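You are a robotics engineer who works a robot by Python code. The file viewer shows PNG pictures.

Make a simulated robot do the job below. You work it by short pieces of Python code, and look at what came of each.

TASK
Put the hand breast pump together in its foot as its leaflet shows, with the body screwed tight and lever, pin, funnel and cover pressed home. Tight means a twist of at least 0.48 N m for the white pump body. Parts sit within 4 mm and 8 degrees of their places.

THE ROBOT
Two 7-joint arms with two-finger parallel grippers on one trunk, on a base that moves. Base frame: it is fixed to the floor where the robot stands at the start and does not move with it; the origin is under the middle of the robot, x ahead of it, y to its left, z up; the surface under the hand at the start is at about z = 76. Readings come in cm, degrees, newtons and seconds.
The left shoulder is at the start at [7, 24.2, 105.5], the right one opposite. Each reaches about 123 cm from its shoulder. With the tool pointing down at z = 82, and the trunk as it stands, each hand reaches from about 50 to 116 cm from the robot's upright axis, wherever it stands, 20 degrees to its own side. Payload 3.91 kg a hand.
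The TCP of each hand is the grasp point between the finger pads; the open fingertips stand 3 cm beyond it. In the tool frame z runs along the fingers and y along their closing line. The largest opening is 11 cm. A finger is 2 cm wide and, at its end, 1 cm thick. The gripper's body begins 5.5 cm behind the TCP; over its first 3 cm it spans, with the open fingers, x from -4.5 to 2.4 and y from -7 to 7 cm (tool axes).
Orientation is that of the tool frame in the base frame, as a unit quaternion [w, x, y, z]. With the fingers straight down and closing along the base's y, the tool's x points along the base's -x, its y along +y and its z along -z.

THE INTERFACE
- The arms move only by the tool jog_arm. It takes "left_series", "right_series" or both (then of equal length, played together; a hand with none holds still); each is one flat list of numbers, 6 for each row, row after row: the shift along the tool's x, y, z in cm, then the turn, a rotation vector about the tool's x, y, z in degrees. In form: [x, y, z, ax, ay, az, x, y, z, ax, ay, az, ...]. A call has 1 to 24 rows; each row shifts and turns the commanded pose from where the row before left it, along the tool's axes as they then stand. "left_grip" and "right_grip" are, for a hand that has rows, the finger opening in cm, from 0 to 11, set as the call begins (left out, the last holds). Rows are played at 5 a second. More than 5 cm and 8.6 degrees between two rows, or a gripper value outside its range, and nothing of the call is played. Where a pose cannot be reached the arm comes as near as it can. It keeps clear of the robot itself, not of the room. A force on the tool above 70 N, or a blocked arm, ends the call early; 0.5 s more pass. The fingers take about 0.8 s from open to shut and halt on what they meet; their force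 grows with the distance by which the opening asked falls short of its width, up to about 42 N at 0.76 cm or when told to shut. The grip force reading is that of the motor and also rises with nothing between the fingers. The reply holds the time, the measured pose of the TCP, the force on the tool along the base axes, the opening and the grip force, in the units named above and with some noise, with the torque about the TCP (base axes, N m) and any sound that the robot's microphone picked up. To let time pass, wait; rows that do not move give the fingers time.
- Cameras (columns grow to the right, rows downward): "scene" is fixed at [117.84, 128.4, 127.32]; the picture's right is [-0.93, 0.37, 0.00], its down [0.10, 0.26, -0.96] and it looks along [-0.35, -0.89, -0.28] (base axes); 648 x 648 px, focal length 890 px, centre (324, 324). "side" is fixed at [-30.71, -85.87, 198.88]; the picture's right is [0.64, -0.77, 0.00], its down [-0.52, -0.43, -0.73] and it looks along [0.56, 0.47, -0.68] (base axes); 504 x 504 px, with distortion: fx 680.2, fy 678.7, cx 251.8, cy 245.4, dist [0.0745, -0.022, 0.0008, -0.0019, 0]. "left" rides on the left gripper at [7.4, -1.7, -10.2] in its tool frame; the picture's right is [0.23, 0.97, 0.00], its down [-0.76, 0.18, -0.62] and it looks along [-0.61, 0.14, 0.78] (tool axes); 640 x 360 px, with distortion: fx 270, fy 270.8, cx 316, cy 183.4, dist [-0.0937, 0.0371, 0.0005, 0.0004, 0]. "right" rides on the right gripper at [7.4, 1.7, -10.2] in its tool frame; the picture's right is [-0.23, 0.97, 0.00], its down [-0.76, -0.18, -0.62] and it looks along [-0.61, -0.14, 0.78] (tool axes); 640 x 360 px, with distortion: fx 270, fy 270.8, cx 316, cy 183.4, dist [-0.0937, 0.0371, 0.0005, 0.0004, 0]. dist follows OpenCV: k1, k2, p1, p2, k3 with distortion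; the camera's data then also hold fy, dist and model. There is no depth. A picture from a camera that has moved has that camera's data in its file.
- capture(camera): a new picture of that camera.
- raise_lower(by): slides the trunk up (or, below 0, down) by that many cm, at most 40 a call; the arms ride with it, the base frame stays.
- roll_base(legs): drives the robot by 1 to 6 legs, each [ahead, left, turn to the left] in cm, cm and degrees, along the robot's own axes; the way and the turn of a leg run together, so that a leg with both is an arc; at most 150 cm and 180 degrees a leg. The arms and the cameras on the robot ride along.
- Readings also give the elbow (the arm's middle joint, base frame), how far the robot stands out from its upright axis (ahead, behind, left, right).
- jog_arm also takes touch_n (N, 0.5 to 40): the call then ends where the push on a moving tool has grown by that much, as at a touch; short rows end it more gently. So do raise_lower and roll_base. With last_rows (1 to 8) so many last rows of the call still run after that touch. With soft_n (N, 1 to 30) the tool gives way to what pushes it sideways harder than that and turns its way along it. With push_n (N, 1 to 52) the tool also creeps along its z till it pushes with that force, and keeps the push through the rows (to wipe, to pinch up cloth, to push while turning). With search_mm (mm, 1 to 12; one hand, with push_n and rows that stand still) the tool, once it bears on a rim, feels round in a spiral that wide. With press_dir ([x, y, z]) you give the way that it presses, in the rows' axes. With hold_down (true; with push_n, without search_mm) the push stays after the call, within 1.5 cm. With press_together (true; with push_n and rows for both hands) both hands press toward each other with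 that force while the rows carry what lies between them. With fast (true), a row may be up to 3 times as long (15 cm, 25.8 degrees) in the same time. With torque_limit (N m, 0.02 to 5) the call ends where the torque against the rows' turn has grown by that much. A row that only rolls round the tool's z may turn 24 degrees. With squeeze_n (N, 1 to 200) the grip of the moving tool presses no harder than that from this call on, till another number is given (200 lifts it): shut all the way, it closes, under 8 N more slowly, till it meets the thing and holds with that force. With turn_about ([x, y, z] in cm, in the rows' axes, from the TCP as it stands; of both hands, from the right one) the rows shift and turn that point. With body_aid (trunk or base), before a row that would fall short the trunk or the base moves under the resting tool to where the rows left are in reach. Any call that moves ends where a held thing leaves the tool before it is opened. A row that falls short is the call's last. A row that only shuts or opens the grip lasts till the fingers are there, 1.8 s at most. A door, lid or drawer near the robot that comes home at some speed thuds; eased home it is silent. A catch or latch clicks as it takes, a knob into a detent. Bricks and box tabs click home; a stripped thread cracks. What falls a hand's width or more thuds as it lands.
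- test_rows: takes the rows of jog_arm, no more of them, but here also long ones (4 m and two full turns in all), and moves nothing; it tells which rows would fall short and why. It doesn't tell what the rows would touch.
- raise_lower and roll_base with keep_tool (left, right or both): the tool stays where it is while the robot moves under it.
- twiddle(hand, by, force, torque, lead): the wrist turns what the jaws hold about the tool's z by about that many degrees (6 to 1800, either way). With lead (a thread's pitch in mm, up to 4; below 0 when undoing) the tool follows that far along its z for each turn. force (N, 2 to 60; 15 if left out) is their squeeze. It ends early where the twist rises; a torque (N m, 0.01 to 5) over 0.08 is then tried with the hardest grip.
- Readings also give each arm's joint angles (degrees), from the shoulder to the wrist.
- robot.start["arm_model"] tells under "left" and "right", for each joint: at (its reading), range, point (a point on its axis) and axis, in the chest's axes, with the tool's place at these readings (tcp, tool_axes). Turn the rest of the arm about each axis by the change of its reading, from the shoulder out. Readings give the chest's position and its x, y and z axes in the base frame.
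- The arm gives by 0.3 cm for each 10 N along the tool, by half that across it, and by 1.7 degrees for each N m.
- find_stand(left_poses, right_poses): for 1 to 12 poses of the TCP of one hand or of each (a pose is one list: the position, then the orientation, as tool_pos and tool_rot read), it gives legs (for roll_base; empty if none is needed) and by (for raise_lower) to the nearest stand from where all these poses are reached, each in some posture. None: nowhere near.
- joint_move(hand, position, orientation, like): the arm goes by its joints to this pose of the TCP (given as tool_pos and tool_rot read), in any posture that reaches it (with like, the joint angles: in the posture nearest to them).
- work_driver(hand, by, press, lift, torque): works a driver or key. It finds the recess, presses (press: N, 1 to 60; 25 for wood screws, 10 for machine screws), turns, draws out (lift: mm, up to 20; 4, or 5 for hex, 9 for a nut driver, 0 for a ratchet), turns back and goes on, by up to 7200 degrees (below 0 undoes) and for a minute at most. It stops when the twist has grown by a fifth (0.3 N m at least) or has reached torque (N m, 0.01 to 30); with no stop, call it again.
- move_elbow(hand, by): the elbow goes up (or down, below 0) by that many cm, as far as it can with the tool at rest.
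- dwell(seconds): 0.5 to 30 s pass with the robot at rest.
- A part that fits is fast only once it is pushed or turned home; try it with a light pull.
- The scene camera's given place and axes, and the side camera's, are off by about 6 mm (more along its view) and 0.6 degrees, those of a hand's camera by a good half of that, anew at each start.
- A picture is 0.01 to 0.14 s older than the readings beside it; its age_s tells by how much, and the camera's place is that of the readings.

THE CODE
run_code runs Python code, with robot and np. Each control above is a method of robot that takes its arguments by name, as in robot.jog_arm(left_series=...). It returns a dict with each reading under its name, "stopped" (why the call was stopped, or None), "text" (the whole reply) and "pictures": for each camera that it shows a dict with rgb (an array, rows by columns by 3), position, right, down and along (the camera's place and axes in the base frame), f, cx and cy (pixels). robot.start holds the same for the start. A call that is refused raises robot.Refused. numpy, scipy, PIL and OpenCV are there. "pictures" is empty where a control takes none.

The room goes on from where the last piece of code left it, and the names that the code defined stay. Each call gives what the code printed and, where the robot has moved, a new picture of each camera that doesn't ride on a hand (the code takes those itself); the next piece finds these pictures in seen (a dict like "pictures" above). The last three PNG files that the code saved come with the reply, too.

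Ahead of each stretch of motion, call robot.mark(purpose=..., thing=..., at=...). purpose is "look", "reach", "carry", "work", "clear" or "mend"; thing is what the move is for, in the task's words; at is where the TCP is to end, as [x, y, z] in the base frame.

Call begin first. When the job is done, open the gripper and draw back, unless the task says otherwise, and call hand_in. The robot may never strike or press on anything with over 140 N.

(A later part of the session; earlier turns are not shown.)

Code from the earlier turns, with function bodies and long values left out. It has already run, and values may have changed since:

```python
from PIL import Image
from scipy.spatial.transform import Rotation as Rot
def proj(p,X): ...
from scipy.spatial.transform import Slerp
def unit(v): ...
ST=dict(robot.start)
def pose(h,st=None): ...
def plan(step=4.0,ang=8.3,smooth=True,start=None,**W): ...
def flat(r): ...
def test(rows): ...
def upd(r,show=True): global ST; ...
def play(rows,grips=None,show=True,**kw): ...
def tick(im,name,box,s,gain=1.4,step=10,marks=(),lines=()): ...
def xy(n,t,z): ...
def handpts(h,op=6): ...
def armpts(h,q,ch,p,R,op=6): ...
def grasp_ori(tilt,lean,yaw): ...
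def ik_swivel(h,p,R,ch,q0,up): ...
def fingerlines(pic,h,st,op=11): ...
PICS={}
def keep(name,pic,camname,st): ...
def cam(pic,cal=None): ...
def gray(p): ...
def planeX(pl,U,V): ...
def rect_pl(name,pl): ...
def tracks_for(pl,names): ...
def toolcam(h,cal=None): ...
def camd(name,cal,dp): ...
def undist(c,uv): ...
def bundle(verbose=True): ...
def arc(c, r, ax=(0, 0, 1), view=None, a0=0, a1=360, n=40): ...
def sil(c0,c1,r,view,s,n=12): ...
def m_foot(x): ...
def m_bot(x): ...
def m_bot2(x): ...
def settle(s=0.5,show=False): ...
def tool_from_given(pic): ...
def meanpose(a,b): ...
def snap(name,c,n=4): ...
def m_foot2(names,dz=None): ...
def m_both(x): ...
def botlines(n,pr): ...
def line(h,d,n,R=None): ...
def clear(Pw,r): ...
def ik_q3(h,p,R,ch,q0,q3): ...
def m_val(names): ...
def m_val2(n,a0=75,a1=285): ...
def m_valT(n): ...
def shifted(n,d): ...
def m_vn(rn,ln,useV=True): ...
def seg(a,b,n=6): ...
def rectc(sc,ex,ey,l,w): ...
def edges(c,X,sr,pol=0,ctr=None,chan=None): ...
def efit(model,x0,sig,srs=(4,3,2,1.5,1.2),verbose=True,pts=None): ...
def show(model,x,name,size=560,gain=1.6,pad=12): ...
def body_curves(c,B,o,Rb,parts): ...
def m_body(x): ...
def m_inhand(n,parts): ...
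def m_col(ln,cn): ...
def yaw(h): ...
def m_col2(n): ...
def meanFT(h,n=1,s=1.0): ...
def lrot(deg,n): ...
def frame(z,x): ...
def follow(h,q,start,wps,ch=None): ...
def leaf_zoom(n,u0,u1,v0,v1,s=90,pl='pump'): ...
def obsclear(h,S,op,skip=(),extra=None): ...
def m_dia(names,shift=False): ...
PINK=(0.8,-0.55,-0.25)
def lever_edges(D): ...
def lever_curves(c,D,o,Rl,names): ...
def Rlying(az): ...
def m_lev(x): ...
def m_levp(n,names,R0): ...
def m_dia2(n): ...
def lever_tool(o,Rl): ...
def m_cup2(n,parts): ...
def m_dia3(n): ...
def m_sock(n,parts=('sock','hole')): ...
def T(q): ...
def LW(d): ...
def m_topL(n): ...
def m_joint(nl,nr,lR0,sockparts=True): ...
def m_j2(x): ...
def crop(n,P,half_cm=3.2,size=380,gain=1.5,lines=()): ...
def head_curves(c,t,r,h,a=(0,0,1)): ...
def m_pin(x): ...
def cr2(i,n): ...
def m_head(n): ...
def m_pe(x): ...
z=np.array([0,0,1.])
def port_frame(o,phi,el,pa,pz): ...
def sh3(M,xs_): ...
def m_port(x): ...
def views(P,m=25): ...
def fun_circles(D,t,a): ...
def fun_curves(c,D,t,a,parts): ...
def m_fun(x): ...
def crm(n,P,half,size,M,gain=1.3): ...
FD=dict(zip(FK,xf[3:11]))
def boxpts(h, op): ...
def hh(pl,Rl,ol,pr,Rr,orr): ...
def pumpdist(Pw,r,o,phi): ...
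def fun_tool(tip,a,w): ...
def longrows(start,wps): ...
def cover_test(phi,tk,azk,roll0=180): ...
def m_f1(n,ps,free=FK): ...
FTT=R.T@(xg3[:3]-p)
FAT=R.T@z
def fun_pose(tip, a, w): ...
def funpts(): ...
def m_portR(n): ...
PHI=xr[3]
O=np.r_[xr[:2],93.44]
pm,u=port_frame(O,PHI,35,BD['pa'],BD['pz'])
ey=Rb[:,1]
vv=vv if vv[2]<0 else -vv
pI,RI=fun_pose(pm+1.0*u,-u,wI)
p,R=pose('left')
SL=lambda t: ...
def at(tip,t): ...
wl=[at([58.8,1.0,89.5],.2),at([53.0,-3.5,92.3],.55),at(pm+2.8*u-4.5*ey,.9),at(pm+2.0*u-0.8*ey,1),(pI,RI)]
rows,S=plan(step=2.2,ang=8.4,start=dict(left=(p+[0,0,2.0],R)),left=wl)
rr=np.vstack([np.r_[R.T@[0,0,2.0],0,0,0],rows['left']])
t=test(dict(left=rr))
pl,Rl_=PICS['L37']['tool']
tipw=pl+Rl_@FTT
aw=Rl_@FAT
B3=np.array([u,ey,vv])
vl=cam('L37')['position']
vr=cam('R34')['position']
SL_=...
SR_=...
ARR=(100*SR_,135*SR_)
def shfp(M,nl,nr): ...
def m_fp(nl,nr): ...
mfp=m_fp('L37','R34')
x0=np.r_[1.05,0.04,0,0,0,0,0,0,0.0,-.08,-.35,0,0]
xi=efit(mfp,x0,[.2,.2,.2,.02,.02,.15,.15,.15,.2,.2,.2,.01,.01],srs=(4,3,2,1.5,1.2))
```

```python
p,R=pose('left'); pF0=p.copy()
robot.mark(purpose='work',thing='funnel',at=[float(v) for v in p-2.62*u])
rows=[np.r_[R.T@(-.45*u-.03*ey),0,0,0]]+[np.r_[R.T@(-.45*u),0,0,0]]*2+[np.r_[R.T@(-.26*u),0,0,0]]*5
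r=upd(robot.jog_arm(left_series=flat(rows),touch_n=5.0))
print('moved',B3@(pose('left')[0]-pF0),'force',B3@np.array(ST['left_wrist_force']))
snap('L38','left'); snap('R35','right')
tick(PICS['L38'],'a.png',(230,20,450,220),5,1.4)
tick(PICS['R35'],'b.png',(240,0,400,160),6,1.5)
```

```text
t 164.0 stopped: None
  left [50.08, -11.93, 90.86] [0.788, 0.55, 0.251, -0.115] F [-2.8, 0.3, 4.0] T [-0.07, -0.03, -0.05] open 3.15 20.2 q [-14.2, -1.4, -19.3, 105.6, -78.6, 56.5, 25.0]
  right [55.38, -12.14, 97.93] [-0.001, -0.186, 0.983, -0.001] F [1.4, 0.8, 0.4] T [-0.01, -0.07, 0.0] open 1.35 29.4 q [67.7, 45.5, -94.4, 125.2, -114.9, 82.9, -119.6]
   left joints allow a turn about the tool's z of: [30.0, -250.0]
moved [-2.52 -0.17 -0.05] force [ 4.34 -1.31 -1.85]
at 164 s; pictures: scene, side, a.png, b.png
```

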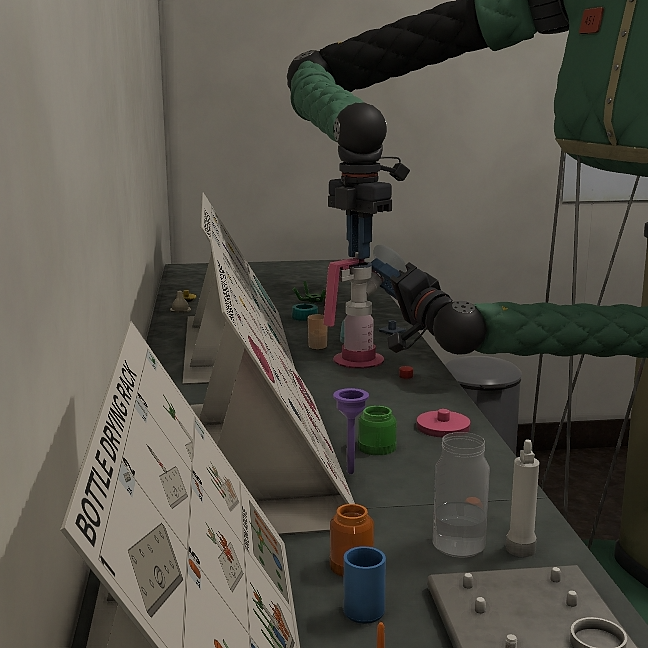

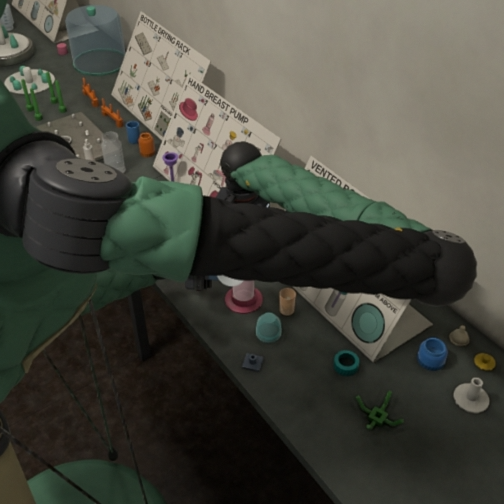

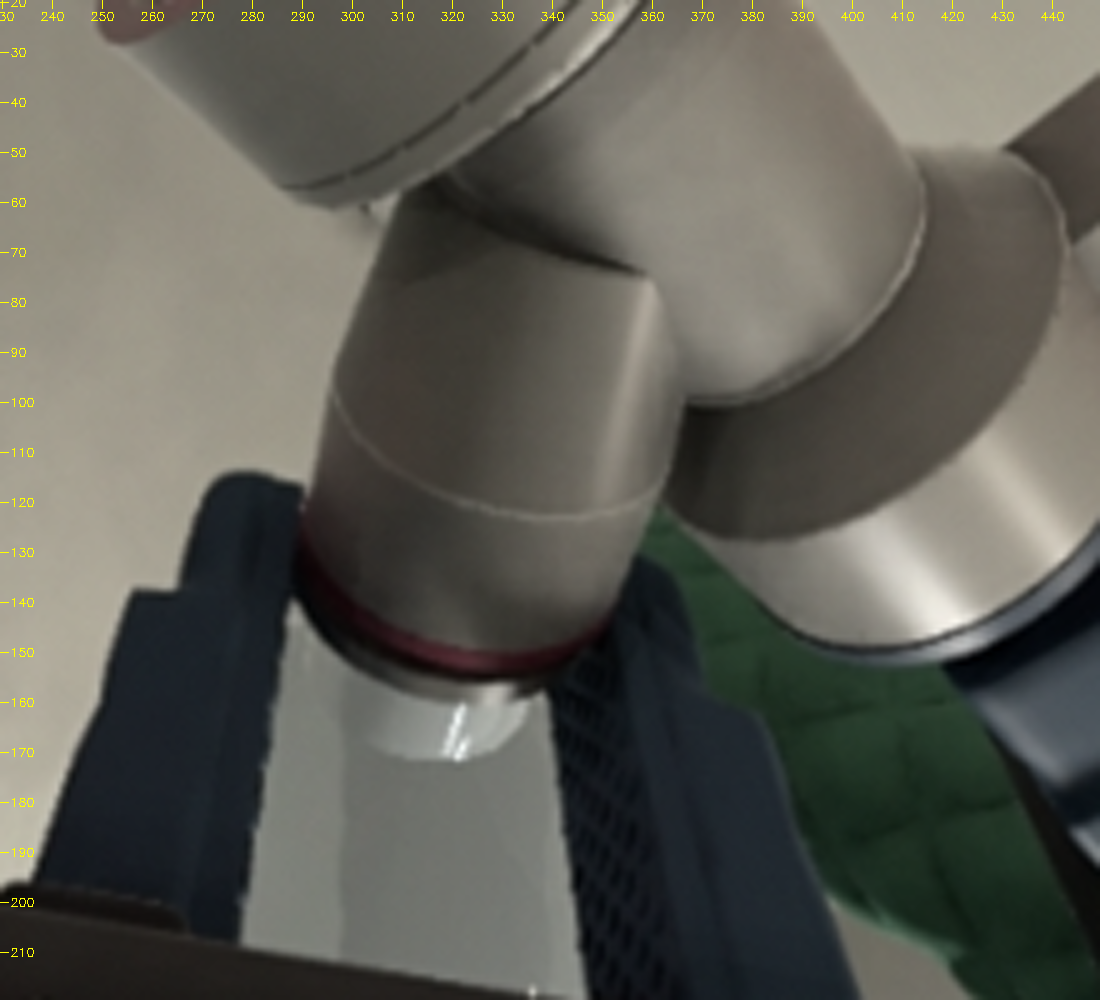

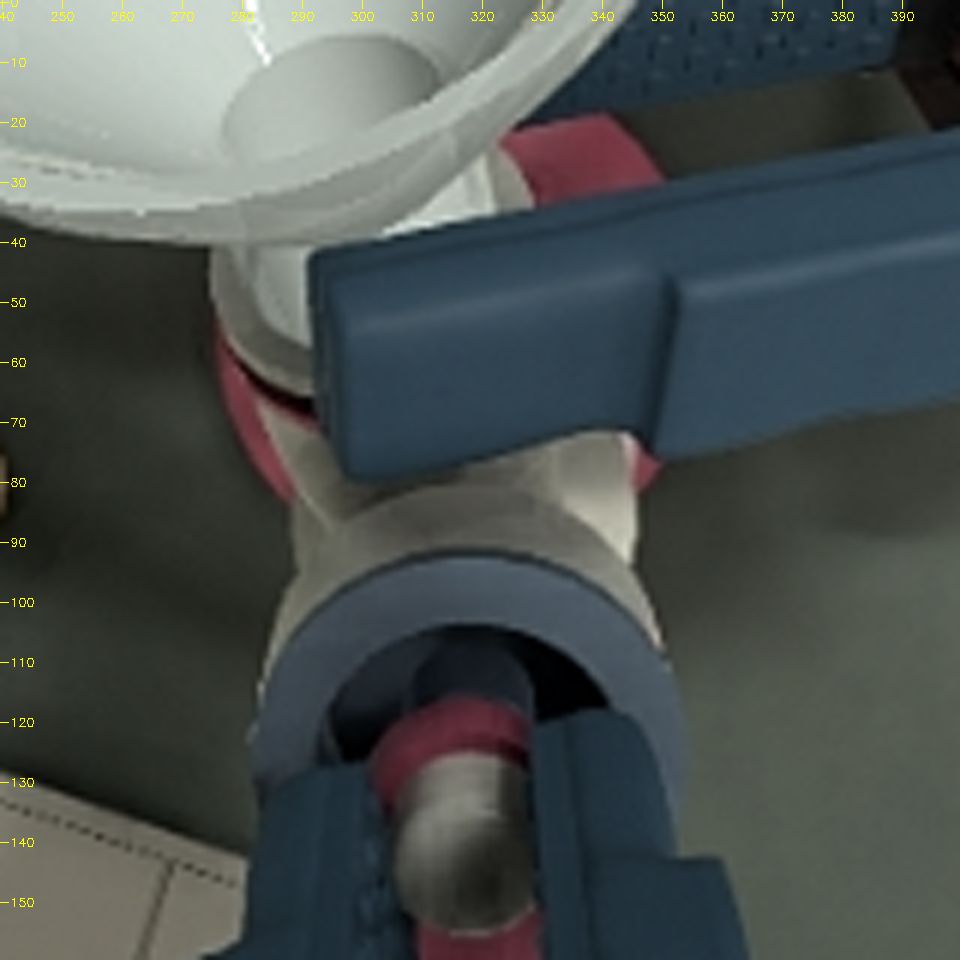

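```python
p,R=pose('left')
rows=[np.r_[R.T@(-.11*u-.015*ey-.015*vv),0,0,0]]*3
r=upd(robot.jog_arm(left_series=flat(rows),touch_n=9.0))
print('moved',B3@(pose('left')[0]-pF0),'force',B3@np.array(ST['left_wrist_force']))
snap('L39','left'); snap('R36','right')
tick(PICS['L39'],'a.png',(230,20,450,220),5,1.4)
tick(PICS['R36'],'b.png',(240,0,400,160),6,1.5)
```

```text
t 165.0 stopped: None
  left [50.18, -12.0, 90.96] [0.79, 0.548, 0.25, -0.117] F [-8.7, -2.6, 6.9] T [-0.2, -0.08, -0.12] open 3.15 20.3 q [-14.0, -1.5, -19.1, 105.2, -78.1, 56.7, 24.6]
  right [55.46, -12.13, 98.03] [0.003, -0.187, 0.982, 0.001] F [4.7, 0.9, 1.5] T [0.01, -0.19, -0.02] open 1.35 30.1 q [67.7, 45.5, -94.4, 125.1, -115.2, 82.7, -119.6]
   left joints allow a turn about the tool's z of: [30.0, -250.0]
moved [-2.51 -0.07 -0.17] force [11.37 -0.8  -0.46]
at 165 s; pictures: scene, side, a.png, b.png
```

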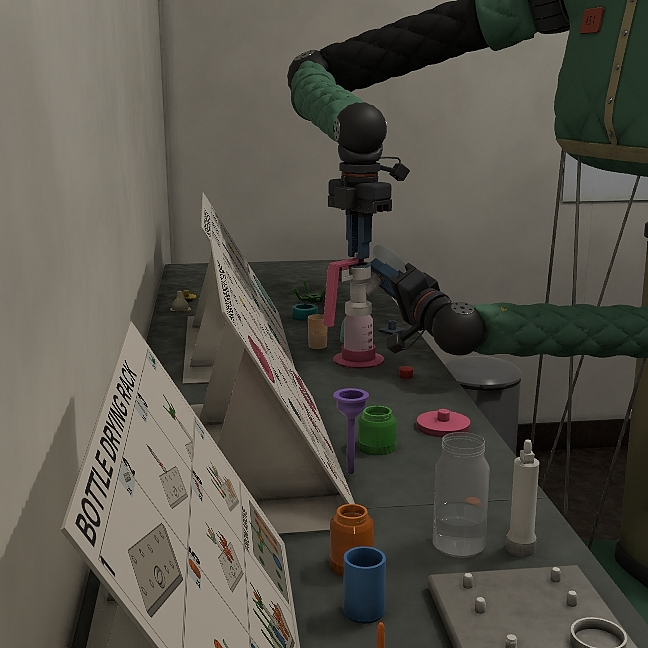

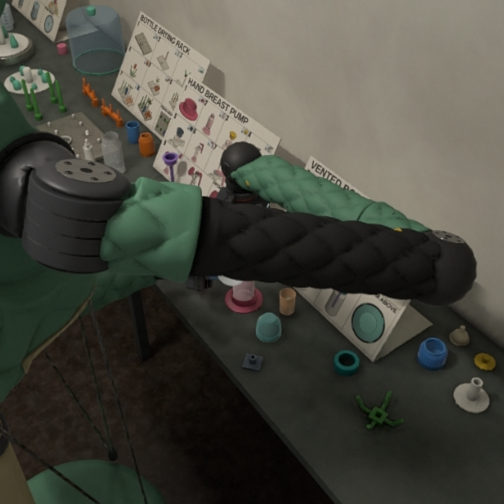

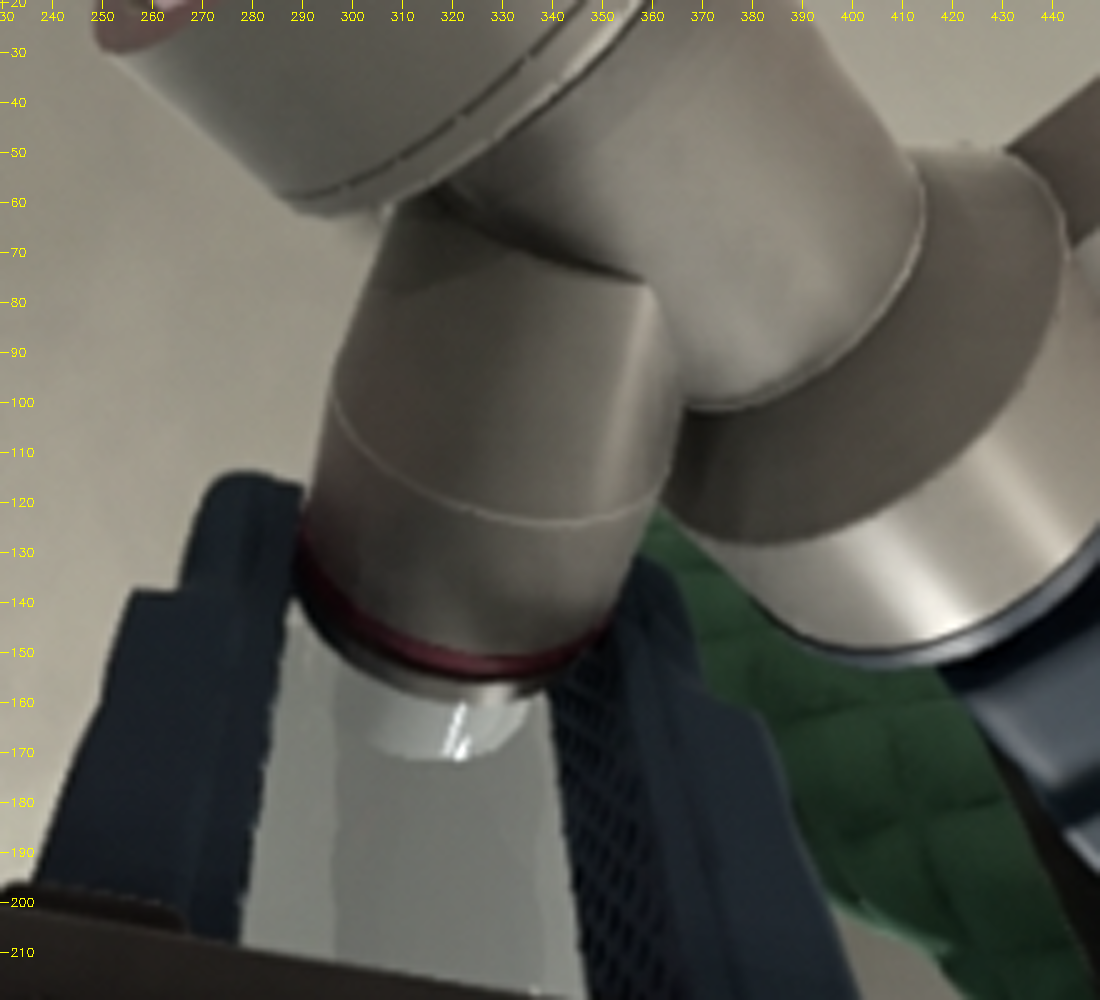

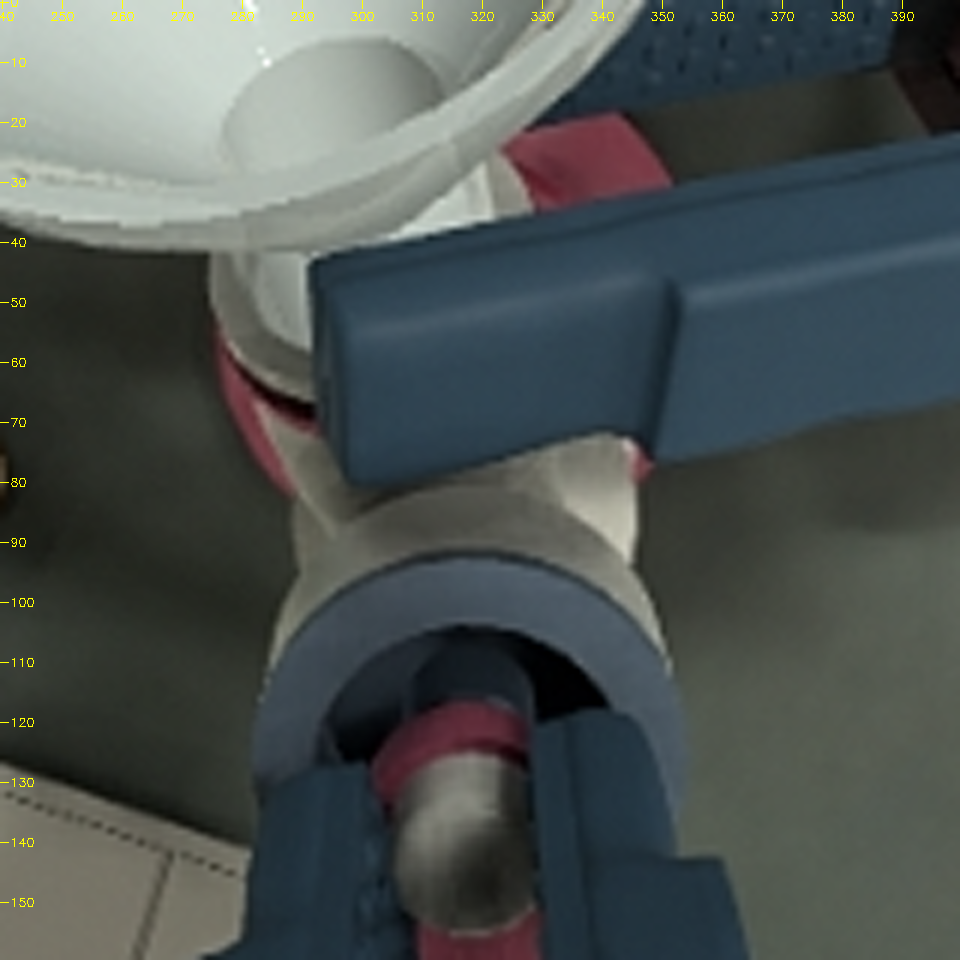

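```python
Rn=frame(np.array([0,0,1.])-FAT[2]*FAT,FAT)          # new tool axes in the present tool frame
pn=FTT-0.5*FAT-Rn@np.array([2.55,-0.03,2.15])
rel=[(-0.45*FAT,np.eye(3)),(-0.45*FAT,np.eye(3)),((pn-0.45*FAT)/2,Slerp([0,1],Rot.from_matrix([np.eye(3),Rn]))([.5]).as_matrix()[0]),(pn,Rn)]
rr=longrows((np.zeros(3),np.eye(3)),rel); print(np.round(rr,2)); t=test(dict(left=rr)); print(t); assert 'every row' in t
p,R=pose('left'); A,ra=boxpts('left',3.75); print(pumpdist(p+R@(pn+.3*FAT)+A@(R@Rn).T,ra,O,PHI),hh(p+R@pn,R@Rn,3.75,*pose('right'),1.35))
robot.mark(purpose='work',thing='funnel (set the fingers square to press it home)',at=[float(v) for v in p+R@pn])
r=upd(robot.jog_arm(left_series=flat(rr[:2]),left_grip=3.75),False); print(r['text'][-60:],ST['left_opening'],ST['left_wrist_force'])
if ST['left_opening']>3.6:
    r=upd(robot.jog_arm(left_series=flat(rr[2:])))
snap('L40','left'); snap('R37','right')
tick(PICS['L40'],'a.png',(230,20,450,220),5,1.4)
tick(PICS['R37'],'b.png',(240,0,400,160),6,1.5)
```

```text
[[-0.44  0.    0.1   0.    0.    0.  ]
 [ 0.    0.    0.    0.    0.    0.  ]
 [-0.32  0.01  0.03  0.03  6.53 -0.22]
 [-0.32  0.01 -0.01  0.03  6.53 -0.22]]
4 rows: every row is in reach
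{'cup': 0.2, 'stem': 2.6, 'bottle': 3.6, 'lever': 1.4} (2.4, [1.0, 2.9, 3.0], [1.0, -0.7, 3.0])
, 0.0, -0.0057], [0.0, 1.0, 0.0024], [0.0057, -0.0024, 1.0]] 3.74 [0.1, -0.3, 0.4]
t 167.5 stopped: None
  left [49.53, -12.04, 91.33] [0.754, 0.558, 0.343, -0.055] F [-0.1, -0.3, 0.9] T [0.01, -0.03, 0.03] open 3.74 0.0 q [-18.3, -0.9, -21.3, 111.6, -90.2, 42.9, 33.5]
  right [55.36, -12.16, 97.93] [-0.001, -0.187, 0.982, -0.001] F [-0.3, -0.1, 0.5] T [-0.02, 0.0, 0.0] open 1.35 29.3 q [67.7, 45.5, -94.4, 125.1, -114.8, 82.9, -119.7]
   left joints allow a turn about the tool's z of: [200.0, -270.0]
at 168 s; pictures: scene, side, a.png, b.png
```

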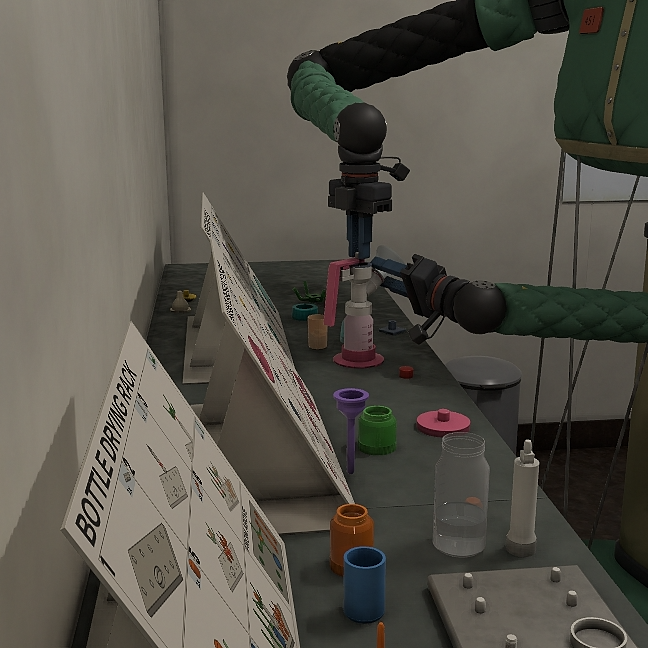

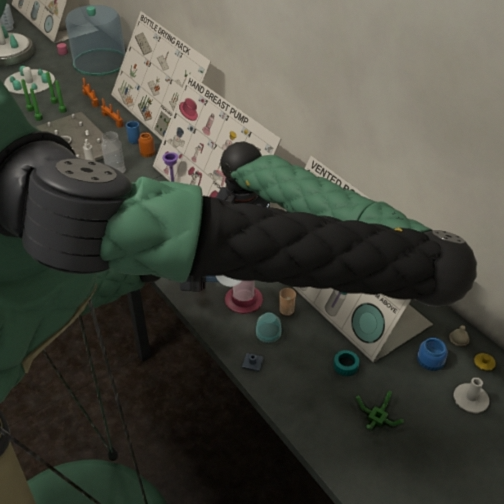

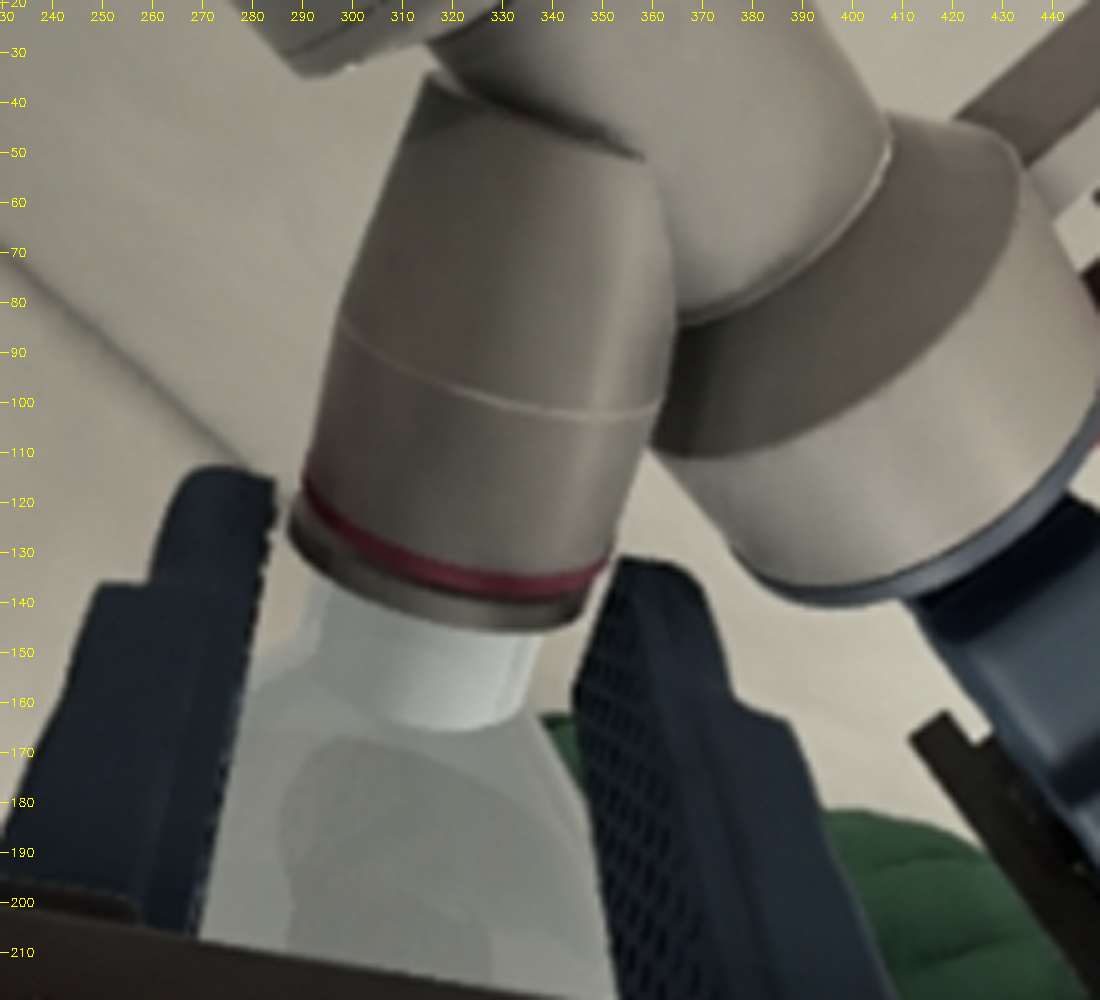

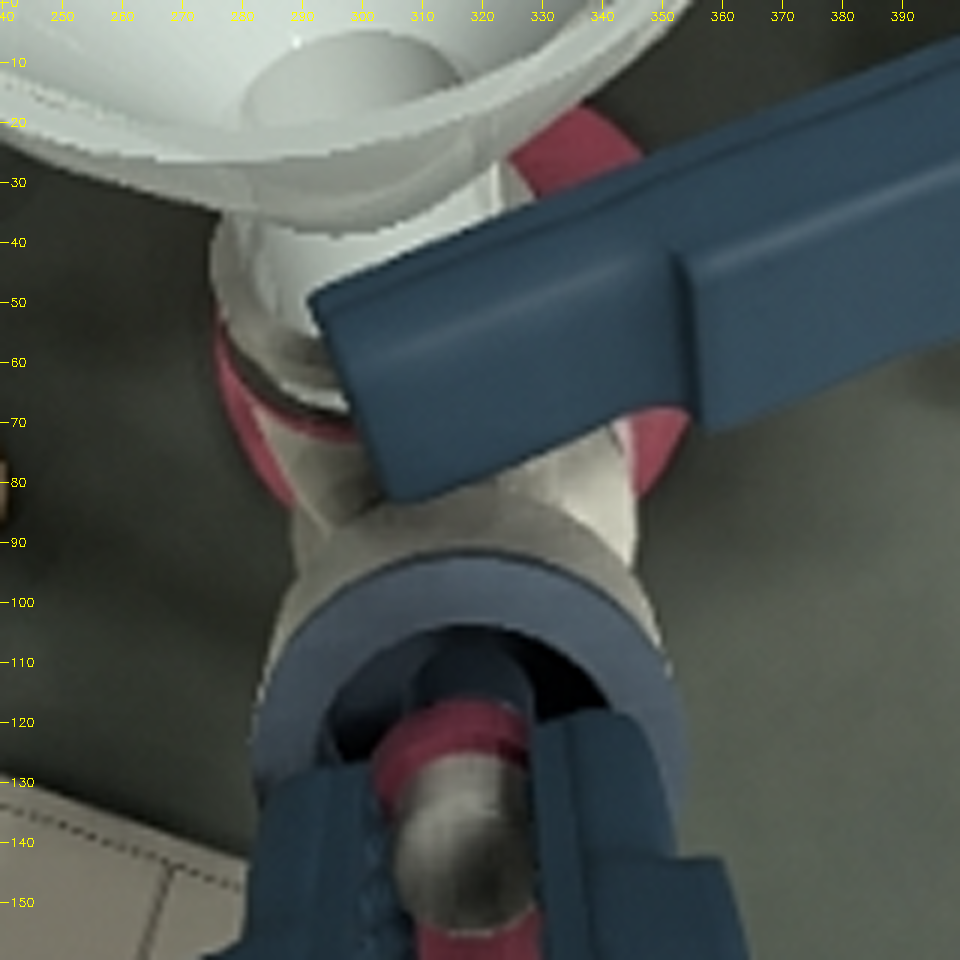

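```python
def toolcamT(n):
    # the camera with the tool frame as its world
    pic=dict(PICS[n]); pic['tool']=(np.zeros(3),np.eye(3)); return cam(pic)
def m_fT(n):
    c=toolcamT(n); v=c['position']
    def m(x):
        q=x[:3]; up=unit([1,x[3],x[4]]); rg=x[5:8]; a=unit([1,x[8],x[9]]); rb=rg-a*x[10]; nk=rg-a*(FD['hn']-FD['hr'])
        out=[(c,arc(q,1.66,up,v,-75,75,24),1,q+up,PINK)]+[(c,sil(q+.4*up,q+1.7*up,1.635,v,s,8),-1,q+up) for s in (1,-1)]
        out+=[(c,arc(rb,FD['rr'],a,v,-80,80,24),-1,rb+a),(c,arc(nk,FD['rn'],a,v,-5,65,12),1,nk+a)]
        out+=[(c,sil(rb-.55*a,rb-1.2*a,FD['rn'],v,s,6),-1 if s==SS else 1,rb-a) for s in (SS,)]
        return out
    return m
c=toolcamT('L40'); v=c['position']; SS=1 if proj(c,sil([1,0,2],[0,0,2],1.3,v,1))[0,0]<proj(c,sil([1,0,2],[0,0,2],1.3,v,-1))[0,0] else -1
pl,Rl_=PICS['L40']['tool']; print('port by readings',Rl_.T@(pm-pl),Rl_.T@-u)
mT=m_fT('L40'); x0=np.r_[1.25,0,2.15,0,0,1.05,-.05,2.15,.08,0,.24]
xT=efit(mT,x0,[.2,.1,.1,.02,.01,.2,.1,.1,.05,.03,.03],srs=(4,3,2,1.5,1.2))
def fl(y): return proj(c,np.array([[1,y,3],[1,y,-2]]))
tick(PICS['L40'],'a.png',(260,70,380,200),8,1.4,lines=[proj(m[0],m[1]) for m in mT(xT)]+[fl(1.87),fl(-1.87)])
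```

```text
port by readings [ 1.22 -0.19  2.24] [1.   0.01 0.  ]
fit [1.33, -0.06, 2.28, 0.01, 0.0, 1.09, -0.11, 2.19, 0.0, 0.05, 0.22] med px 0.1
at 168 s; pictures: a.png
```

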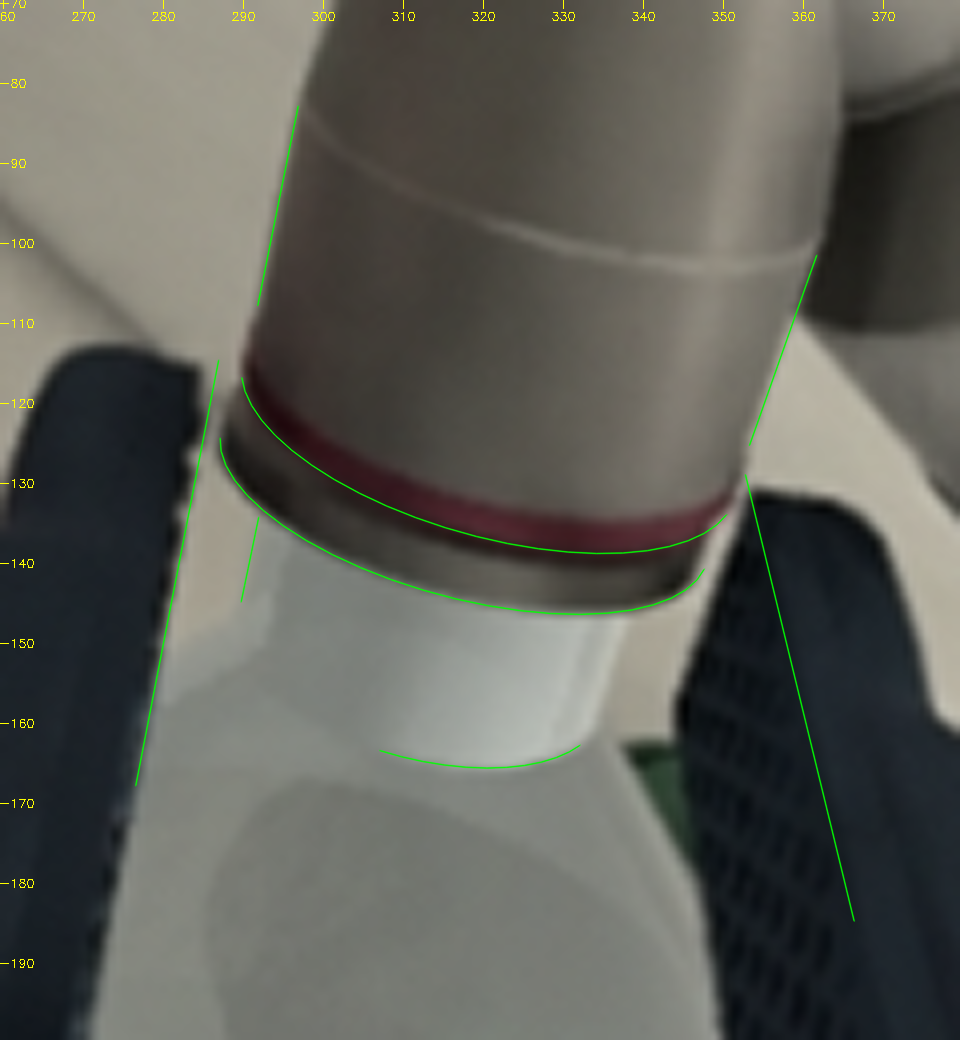

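```python
r=upd(robot.jog_arm(left_series=flat([np.r_[0.07,-0.06,0,0,0,0],np.zeros(6)]),left_grip=0.0,squeeze_n=20))
if ST['left_gripper_force']<16: settle(0.5,True)
snap('L41','left')
pF1=pose('left')[0]
robot.mark(purpose='work',thing='funnel',at=[float(v) for v in pF1-.3*u])
if 'snap' not in r['text'][-30:]:
    r=upd(robot.jog_arm(left_series=flat([np.r_[0.11,0,0,0,0,0]]*4),touch_n=9.0))
print('moved',B3@(pose('left')[0]-pF1),'force',B3@np.array(ST['left_wrist_force']))
snap('L42','left'); snap('R38','right')
Image.fromarray(np.hstack([tick(PICS[n],None,(260,70,380,200),5,1.4) for n in ('L41','L42')])).save('a.png')
tick(PICS['R38'],'b.png',(240,0,400,160),6,1.5)
```

```text
t 168.8 stopped: None
  left [49.43, -12.15, 91.22] [0.754, 0.559, 0.342, -0.053] F [0.3, -0.2, 0.6] T [0.05, 0.02, 0.01] open 3.15 20.9 q [-18.3, -0.9, -21.4, 111.5, -90.2, 42.9, 33.2]
  right [55.37, -12.16, 97.92] [-0.002, -0.187, 0.982, -0.001] F [-0.6, 0.4, 1.4] T [-0.01, -0.01, 0.01] open 1.35 29.8 q [67.7, 45.5, -94.4, 125.1, -114.8, 82.9, -119.7]
   left joints allow a turn about the tool's z of: [200.0, -140.0]
t 169.9 stopped: None
  left [49.75, -12.03, 91.02] [0.754, 0.558, 0.342, -0.053] F [-2.7, -0.1, 2.6] T [-0.04, -0.01, -0.02] open 3.15 20.5 q [-17.9, -0.9, -21.2, 111.1, -89.8, 43.1, 33.0]
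  right [55.38, -12.16, 97.93] [0.0, -0.186, 0.983, 0.0] F [0.9, -0.8, 0.1] T [0.01, -0.02, -0.03] open 1.35 29.7 q [67.7, 45.5, -94.4, 125.1, -115.0, 82.9, -119.7]
   left joints allow a turn about the tool's z of: [200.0, -140.0]
moved [-0.39  0.01 -0.03] force [ 3.58 -0.9  -0.67]
at 170 s; pictures: scene, side, a.png, b.png
```

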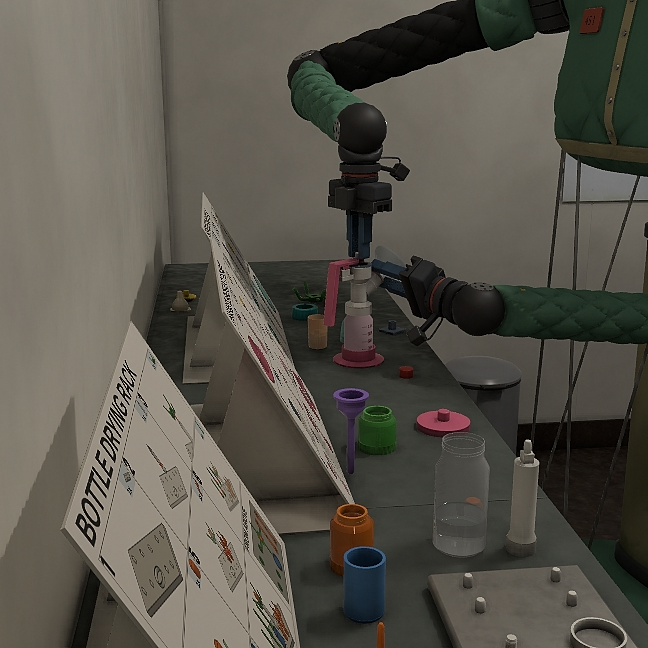

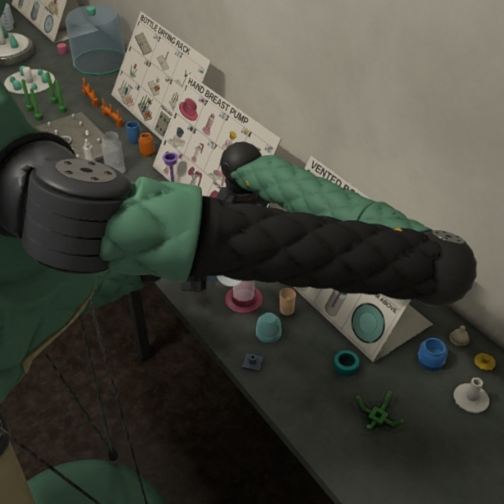

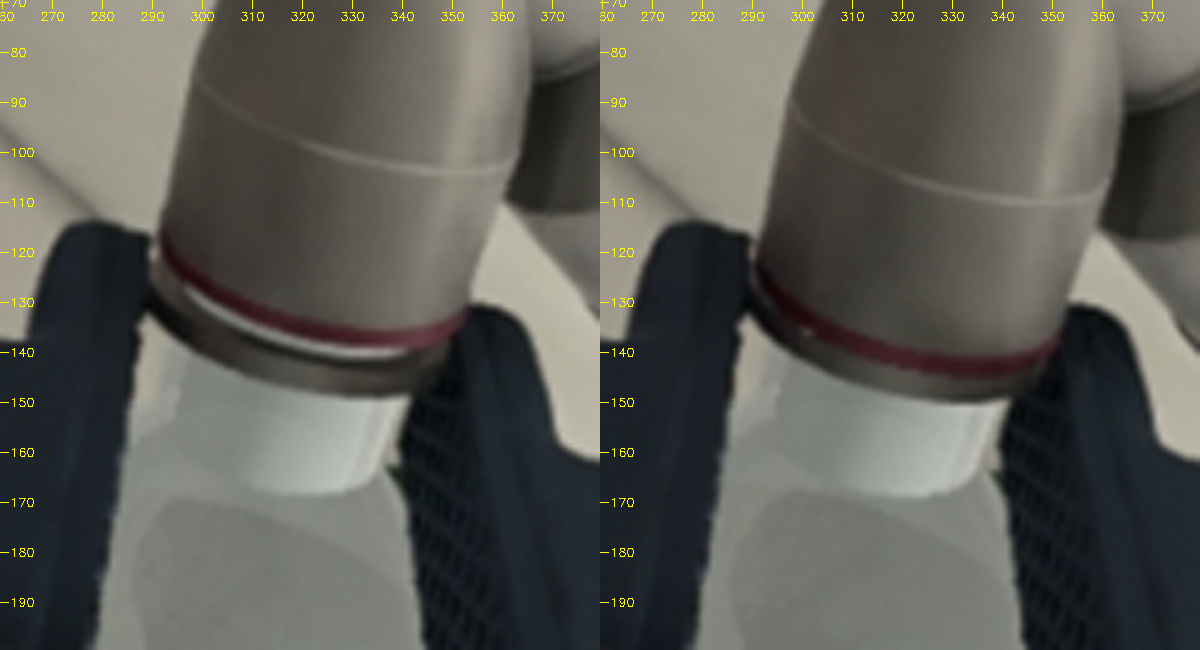

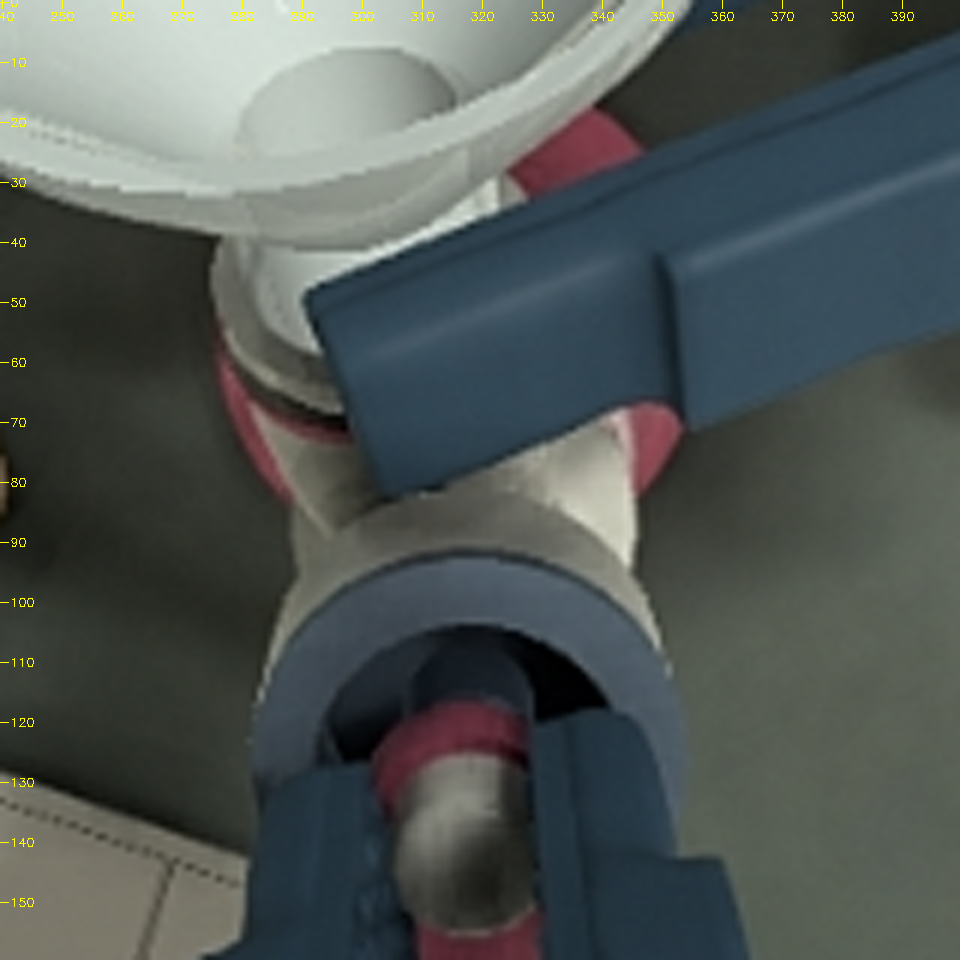

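```python
r=upd(robot.jog_arm(left_series=flat([np.r_[0.11,0.02,0,0,0,0]]*3),touch_n=9.0))
print('moved',B3@(pose('left')[0]-pF1),'force',B3@np.array(ST['left_wrist_force']))
snap('L43','left'); snap('R39','right')
Image.fromarray(np.hstack([tick(PICS[n],None,(260,70,380,200),5,1.4) for n in ('L42','L43')])).save('a.png')
Image.fromarray(np.hstack([tick(PICS[n],None,(240,0,360,120),5,1.5) for n in ('R38','R39')])).save('b.png')
```

```text
t 171.3 stopped: stopped in row 3 (left hand): the force on the tool changed by as much as was asked; the commanded pose now lies on the row's line, as far along as the tool got
  left [50.04, -11.81, 91.09] [0.754, 0.559, 0.34, -0.058] F [-1.1, -0.2, 2.0] T [-0.08, -0.01, -0.05] open 3.19 20.4 q [-17.6, -0.8, -21.2, 110.9, -89.2, 43.5, 33.0]
  right [55.64, -12.04, 97.96] [0.002, -0.187, 0.982, 0.001] F [0.0, 0.0, 1.2] T [-0.07, 0.04, 0.02] open 1.35 30.0 q [67.7, 45.4, -94.4, 125.0, -115.0, 82.8, -119.7]
   left joints allow a turn about the tool's z of: [200.0, -140.0] | stopped in row 3 (left hand): the force on the tool changed by as much as was asked; the commanded pose now lies on the row's line, as far along as the tool got
moved [-0.64 -0.09 -0.29] force [ 2.05 -0.22 -1.01]
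at 171 s; pictures: scene, side, a.png, b.png
```

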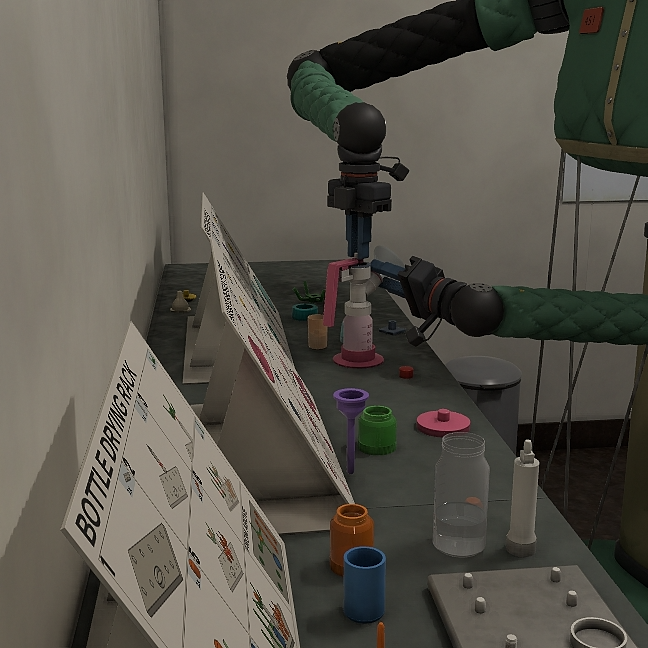

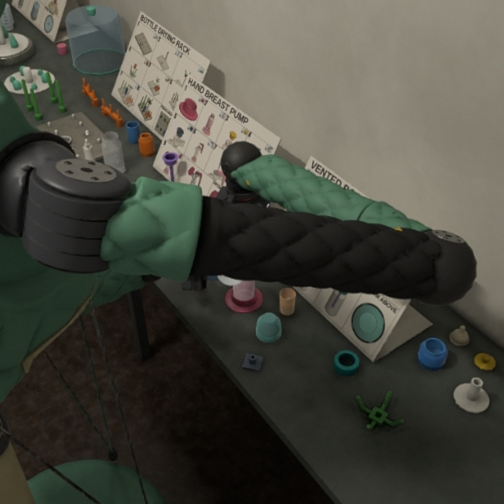

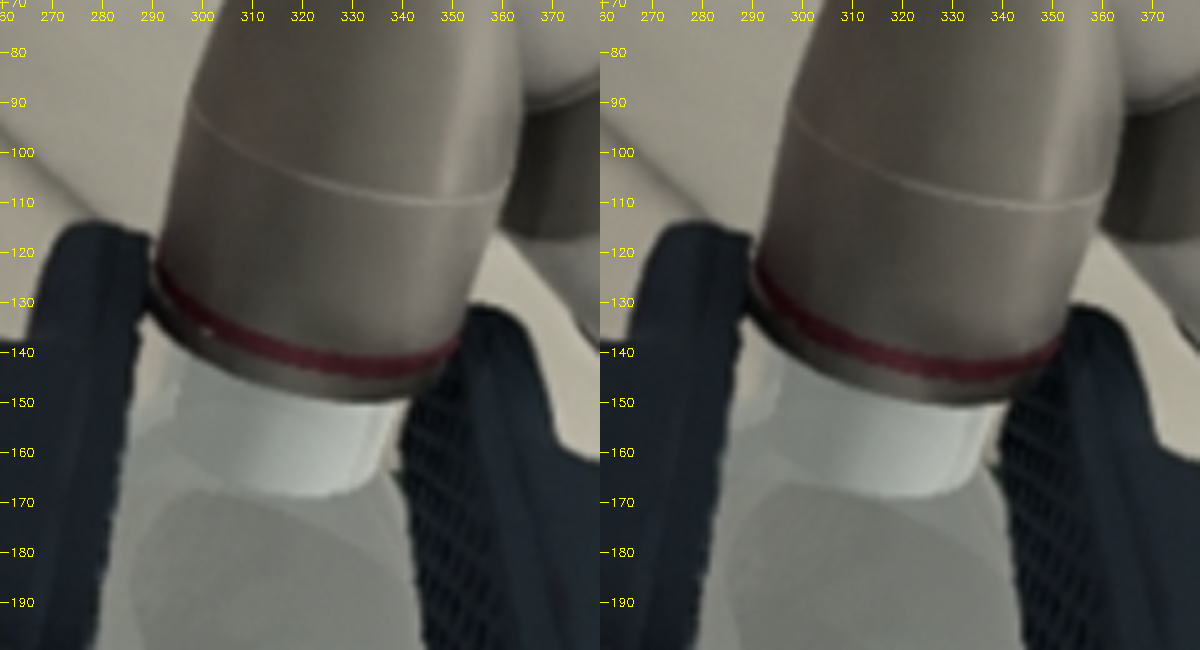

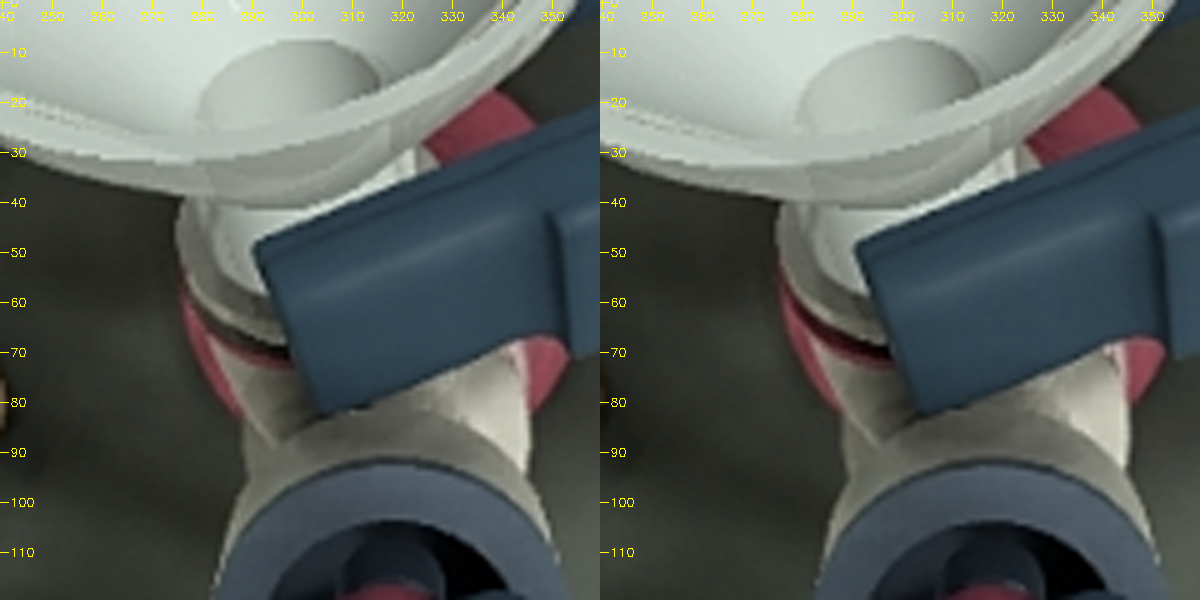

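```python
tick(PICS['R39'],'a.png',(215,0,375,100),8,1.5)
tick(PICS['L43'],'b.png',(270,100,370,220),10,2.0)
```

```text
at 171 s; pictures: a.png, b.png
```

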